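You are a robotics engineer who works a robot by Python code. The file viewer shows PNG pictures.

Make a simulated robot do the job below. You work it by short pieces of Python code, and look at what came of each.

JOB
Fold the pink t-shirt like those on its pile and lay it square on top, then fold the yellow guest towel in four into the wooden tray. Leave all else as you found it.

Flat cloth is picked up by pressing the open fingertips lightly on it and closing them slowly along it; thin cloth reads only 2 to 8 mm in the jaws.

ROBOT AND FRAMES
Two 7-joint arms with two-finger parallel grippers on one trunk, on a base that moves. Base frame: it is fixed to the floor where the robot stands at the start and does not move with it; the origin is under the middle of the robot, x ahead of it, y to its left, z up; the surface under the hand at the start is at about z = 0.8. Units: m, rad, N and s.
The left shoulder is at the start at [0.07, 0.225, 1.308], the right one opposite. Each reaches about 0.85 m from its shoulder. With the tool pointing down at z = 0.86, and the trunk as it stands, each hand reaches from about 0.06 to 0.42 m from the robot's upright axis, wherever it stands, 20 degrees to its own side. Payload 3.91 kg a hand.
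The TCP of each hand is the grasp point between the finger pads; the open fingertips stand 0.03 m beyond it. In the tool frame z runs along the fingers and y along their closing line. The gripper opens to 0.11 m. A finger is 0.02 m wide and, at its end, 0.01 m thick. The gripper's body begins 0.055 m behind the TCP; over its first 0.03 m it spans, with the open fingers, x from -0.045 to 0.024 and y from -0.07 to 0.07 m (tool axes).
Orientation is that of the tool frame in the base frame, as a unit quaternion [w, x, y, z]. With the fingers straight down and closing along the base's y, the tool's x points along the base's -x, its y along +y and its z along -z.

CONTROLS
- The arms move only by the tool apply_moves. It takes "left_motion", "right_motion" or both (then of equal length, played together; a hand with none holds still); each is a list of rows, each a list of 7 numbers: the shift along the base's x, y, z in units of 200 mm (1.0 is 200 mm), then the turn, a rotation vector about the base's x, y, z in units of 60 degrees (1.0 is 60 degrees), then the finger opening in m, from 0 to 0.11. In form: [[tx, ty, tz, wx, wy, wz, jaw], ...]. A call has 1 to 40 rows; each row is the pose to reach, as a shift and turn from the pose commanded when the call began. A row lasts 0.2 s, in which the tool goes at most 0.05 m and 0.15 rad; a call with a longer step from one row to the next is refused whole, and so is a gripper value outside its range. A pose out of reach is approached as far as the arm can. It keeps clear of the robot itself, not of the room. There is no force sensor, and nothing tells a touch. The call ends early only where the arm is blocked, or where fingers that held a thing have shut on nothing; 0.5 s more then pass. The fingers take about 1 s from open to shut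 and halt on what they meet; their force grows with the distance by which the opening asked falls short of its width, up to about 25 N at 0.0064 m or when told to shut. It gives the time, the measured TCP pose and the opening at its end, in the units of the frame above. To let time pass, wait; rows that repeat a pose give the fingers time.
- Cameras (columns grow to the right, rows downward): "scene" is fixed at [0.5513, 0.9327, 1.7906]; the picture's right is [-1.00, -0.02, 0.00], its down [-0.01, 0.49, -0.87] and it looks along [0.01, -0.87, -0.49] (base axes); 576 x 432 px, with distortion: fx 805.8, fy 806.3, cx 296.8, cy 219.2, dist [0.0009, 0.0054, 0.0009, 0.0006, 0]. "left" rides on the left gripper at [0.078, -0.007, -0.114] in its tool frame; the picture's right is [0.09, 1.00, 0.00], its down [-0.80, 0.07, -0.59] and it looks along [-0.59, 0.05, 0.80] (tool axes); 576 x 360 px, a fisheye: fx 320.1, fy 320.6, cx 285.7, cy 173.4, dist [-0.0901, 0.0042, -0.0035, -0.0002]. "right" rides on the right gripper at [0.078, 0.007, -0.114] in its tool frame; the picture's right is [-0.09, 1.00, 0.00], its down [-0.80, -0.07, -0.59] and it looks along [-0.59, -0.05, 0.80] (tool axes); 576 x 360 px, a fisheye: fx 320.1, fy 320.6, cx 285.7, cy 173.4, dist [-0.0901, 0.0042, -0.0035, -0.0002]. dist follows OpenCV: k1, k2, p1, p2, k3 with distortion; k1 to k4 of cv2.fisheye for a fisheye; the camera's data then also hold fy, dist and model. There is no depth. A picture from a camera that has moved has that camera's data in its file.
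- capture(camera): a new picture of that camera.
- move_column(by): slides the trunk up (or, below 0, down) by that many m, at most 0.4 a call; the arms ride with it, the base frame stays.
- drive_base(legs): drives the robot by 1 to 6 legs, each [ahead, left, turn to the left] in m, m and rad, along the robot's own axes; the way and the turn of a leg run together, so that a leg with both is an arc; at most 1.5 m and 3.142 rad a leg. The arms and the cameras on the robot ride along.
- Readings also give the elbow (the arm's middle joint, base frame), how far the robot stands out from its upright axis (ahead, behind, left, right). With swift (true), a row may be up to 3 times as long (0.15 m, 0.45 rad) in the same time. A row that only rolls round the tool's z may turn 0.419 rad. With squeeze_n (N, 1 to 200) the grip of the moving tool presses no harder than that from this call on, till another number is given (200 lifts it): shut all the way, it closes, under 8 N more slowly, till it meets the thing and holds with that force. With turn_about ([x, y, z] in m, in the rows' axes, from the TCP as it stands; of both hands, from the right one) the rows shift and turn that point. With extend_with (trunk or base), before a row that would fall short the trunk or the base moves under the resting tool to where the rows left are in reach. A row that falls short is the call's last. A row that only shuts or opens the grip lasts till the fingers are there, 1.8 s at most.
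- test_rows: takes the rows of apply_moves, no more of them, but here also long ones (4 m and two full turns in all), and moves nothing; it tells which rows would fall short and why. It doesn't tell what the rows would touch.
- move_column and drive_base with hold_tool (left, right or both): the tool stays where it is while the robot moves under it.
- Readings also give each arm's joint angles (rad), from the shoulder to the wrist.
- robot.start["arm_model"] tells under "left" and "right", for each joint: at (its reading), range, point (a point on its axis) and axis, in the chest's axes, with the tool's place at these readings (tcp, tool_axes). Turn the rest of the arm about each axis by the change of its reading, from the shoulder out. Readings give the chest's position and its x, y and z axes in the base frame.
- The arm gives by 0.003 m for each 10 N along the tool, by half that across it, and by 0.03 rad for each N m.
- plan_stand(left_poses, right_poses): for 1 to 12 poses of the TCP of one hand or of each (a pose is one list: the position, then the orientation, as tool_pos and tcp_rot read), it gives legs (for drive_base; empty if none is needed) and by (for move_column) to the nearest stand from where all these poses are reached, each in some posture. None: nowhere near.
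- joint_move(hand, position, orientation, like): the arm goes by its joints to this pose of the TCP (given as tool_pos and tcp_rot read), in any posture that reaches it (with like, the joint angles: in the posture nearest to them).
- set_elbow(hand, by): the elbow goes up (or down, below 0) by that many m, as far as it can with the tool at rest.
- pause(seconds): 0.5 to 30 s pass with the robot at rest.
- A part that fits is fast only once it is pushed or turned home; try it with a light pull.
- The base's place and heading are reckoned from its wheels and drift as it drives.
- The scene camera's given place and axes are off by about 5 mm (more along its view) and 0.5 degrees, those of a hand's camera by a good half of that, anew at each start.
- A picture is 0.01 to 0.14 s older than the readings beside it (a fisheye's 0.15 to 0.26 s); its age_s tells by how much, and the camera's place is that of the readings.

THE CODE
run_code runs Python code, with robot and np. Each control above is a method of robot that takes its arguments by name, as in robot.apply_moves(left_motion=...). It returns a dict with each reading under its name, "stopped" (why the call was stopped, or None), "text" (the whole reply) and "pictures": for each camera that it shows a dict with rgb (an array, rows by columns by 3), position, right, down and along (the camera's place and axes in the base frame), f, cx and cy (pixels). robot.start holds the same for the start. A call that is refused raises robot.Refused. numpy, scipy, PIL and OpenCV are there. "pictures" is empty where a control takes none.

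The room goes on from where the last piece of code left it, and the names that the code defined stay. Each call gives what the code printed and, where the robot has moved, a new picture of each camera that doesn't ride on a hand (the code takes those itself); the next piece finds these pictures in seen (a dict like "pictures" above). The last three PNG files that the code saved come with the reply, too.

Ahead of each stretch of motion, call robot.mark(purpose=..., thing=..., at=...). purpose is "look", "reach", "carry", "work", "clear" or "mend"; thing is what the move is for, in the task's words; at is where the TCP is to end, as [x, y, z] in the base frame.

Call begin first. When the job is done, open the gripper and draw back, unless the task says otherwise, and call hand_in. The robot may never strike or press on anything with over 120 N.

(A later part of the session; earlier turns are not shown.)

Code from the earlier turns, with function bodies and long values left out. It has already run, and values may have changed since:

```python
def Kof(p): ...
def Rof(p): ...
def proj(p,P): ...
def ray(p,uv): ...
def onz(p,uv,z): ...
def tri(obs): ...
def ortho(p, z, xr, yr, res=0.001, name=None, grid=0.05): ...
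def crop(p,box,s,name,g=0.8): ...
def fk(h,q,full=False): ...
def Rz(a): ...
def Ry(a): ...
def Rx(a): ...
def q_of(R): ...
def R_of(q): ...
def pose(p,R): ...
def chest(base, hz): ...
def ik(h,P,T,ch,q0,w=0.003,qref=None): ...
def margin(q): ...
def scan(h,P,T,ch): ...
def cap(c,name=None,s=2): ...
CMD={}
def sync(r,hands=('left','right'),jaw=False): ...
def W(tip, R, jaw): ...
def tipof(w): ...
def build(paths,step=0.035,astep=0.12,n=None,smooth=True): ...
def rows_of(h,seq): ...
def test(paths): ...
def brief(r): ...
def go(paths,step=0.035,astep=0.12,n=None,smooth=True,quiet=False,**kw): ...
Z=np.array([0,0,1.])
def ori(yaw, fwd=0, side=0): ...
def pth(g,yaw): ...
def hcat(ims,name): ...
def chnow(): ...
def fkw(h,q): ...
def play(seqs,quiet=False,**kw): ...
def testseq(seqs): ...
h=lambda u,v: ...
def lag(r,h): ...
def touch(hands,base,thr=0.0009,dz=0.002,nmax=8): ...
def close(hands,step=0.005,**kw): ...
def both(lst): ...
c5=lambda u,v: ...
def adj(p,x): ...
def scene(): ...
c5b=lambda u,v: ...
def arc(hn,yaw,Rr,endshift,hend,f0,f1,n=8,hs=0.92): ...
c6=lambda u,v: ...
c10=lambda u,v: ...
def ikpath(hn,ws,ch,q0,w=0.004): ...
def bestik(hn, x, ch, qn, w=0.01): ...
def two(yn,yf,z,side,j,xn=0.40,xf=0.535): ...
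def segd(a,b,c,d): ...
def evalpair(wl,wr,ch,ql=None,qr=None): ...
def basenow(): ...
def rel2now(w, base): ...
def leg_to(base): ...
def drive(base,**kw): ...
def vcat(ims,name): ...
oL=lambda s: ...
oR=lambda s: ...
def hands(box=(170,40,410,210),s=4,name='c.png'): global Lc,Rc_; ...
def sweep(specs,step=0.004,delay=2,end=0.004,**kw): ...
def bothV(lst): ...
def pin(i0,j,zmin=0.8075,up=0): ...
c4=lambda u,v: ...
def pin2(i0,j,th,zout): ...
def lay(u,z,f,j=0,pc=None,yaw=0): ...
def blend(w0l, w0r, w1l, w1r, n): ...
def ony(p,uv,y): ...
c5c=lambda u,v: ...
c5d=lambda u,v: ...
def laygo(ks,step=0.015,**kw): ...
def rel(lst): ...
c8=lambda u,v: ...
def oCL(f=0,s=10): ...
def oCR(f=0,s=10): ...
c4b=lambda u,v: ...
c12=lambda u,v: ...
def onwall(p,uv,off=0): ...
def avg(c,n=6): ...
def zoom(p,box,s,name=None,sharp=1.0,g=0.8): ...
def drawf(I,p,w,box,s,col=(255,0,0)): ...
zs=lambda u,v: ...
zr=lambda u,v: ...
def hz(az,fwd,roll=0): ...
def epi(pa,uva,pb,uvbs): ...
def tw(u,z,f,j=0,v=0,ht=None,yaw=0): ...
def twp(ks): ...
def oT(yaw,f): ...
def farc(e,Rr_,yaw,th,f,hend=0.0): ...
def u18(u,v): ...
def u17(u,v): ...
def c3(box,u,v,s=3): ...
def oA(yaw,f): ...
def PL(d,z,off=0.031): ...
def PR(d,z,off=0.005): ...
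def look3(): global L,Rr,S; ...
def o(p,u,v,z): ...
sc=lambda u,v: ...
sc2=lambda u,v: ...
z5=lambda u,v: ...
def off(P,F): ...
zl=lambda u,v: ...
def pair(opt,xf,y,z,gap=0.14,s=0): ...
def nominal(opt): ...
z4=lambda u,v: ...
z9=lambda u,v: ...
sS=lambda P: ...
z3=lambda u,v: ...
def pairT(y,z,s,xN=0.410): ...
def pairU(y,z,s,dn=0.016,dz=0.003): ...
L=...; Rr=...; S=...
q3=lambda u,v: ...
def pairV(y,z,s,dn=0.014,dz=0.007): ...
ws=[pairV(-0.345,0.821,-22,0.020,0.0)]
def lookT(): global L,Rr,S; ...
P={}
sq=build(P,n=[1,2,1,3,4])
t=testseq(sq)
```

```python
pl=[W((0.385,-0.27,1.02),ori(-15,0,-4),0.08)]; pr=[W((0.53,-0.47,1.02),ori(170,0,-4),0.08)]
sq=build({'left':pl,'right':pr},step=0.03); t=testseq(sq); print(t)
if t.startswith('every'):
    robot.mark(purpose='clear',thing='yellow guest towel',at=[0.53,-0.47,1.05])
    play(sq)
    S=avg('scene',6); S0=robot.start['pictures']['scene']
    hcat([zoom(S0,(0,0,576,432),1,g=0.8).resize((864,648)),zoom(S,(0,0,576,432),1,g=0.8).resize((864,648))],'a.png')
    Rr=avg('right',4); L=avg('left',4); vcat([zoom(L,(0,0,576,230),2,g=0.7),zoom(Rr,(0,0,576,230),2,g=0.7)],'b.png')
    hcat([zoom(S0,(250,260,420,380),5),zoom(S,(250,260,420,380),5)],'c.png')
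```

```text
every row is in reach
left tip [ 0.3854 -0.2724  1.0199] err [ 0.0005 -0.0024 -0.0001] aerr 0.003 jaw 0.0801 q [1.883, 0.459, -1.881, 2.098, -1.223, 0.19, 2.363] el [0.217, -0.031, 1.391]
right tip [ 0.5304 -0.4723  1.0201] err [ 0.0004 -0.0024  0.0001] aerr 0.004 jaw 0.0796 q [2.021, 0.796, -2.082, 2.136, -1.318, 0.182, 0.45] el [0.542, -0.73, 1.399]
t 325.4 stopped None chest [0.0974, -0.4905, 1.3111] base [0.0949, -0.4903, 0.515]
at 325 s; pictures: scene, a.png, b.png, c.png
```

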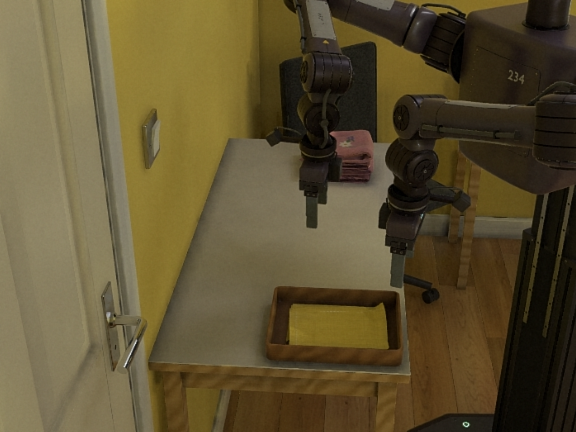

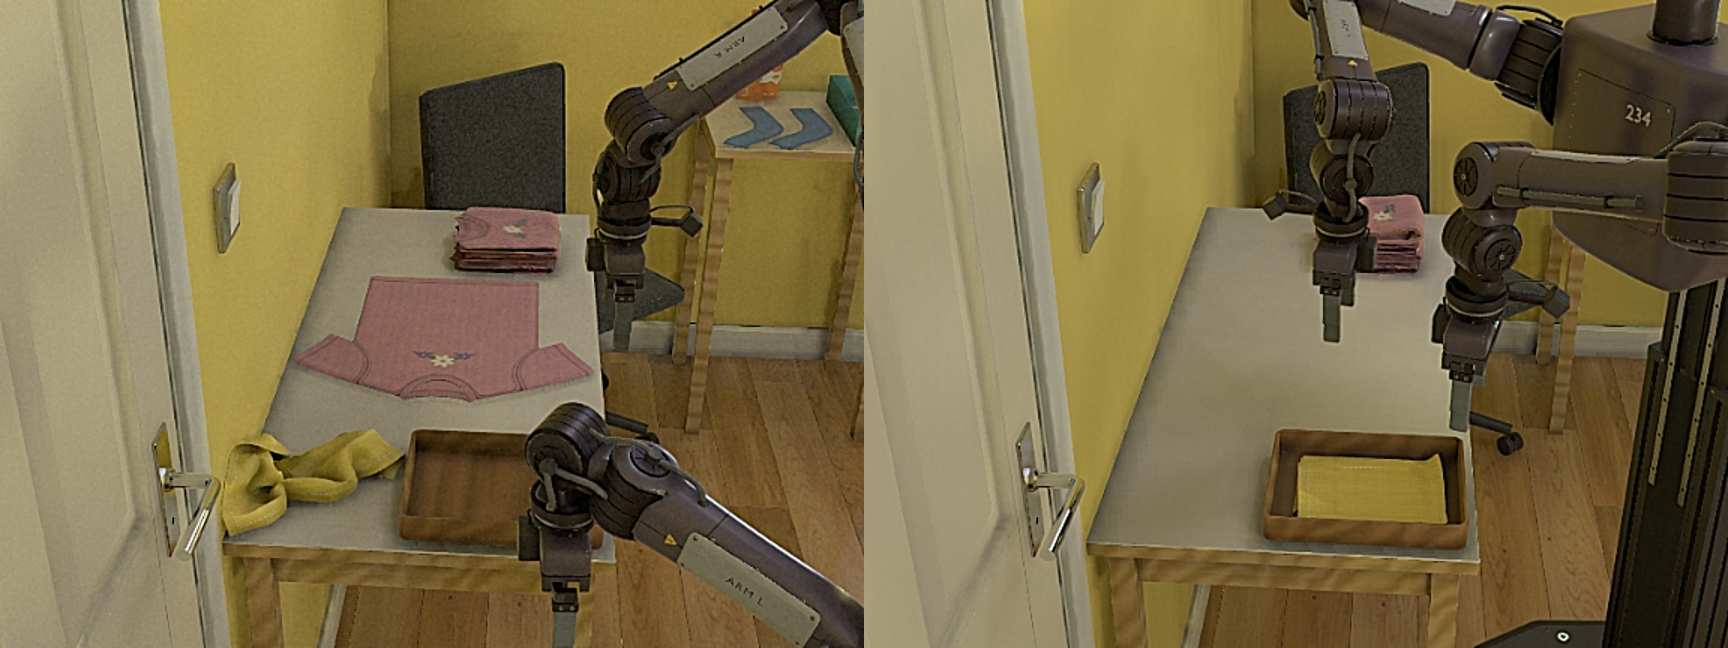

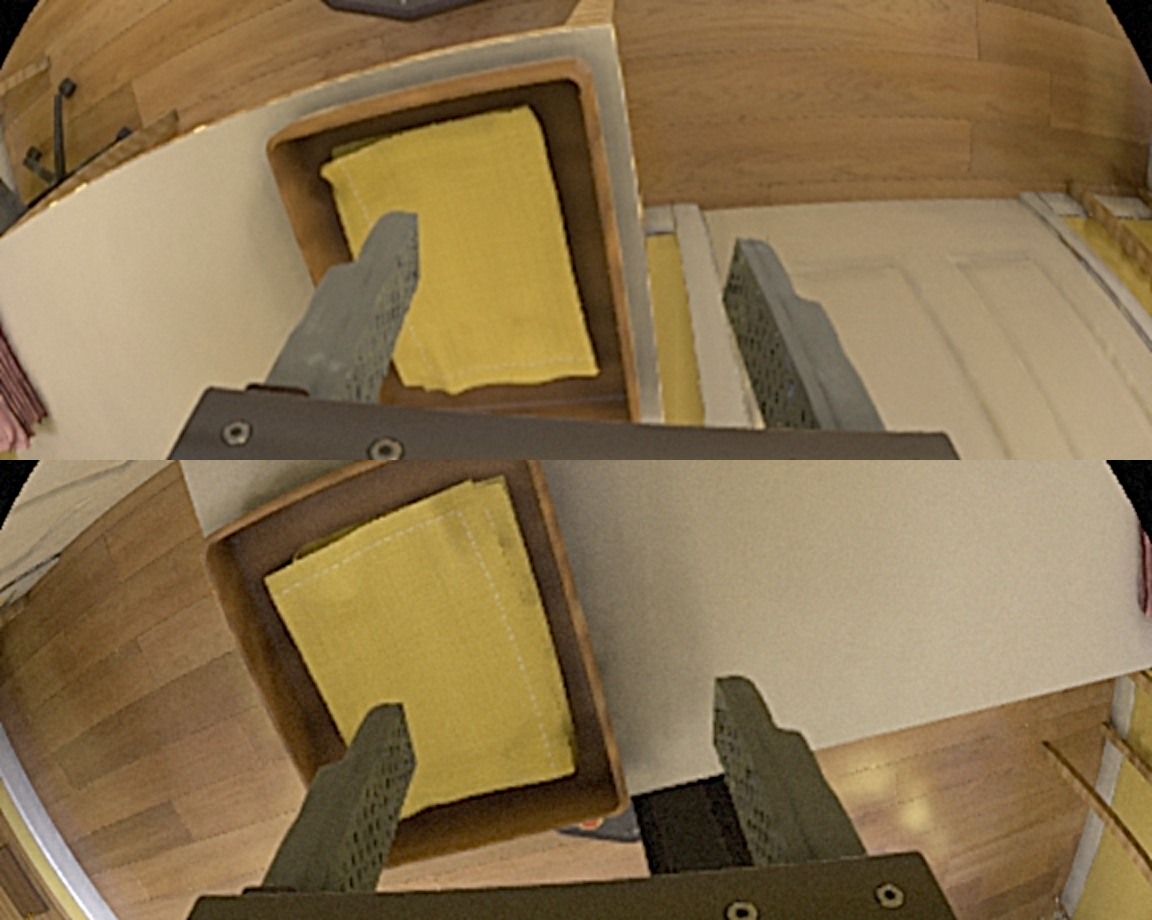

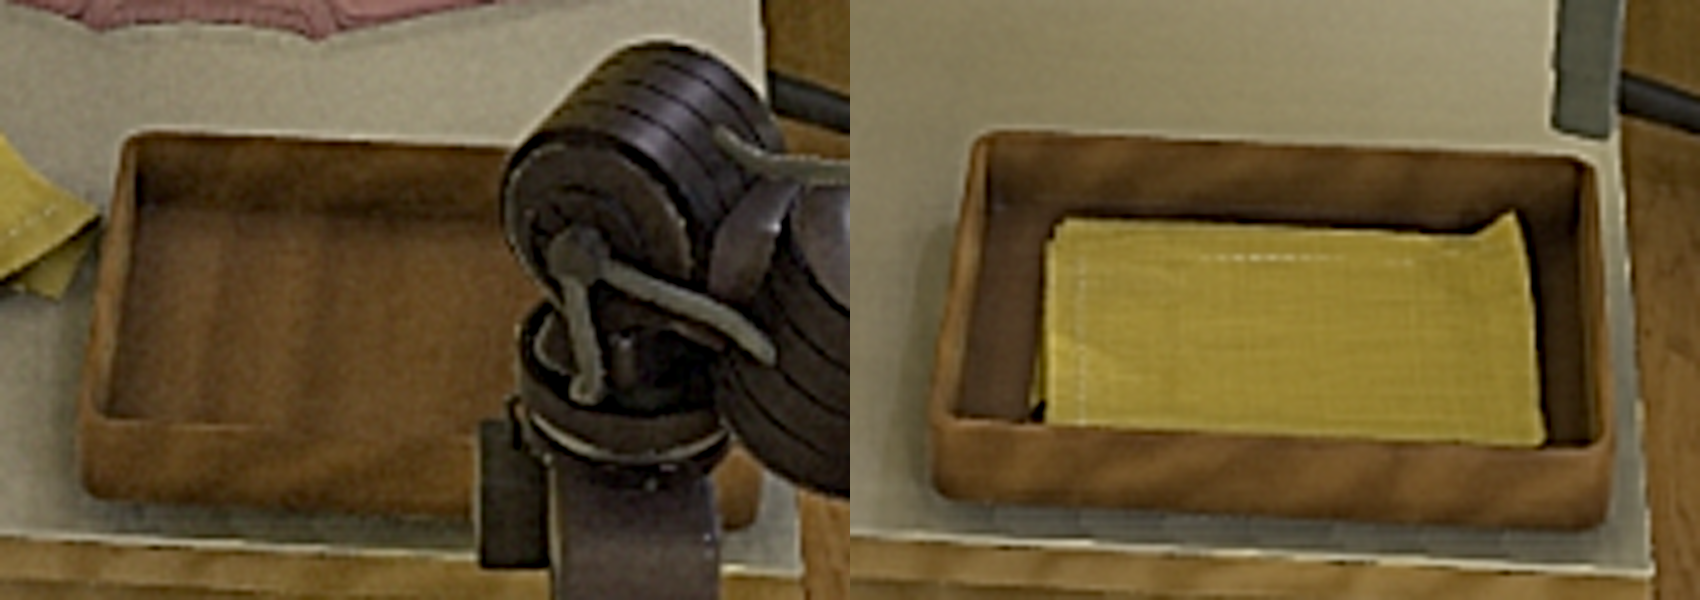

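Request:
hand_in()

```text
Handed in.
```

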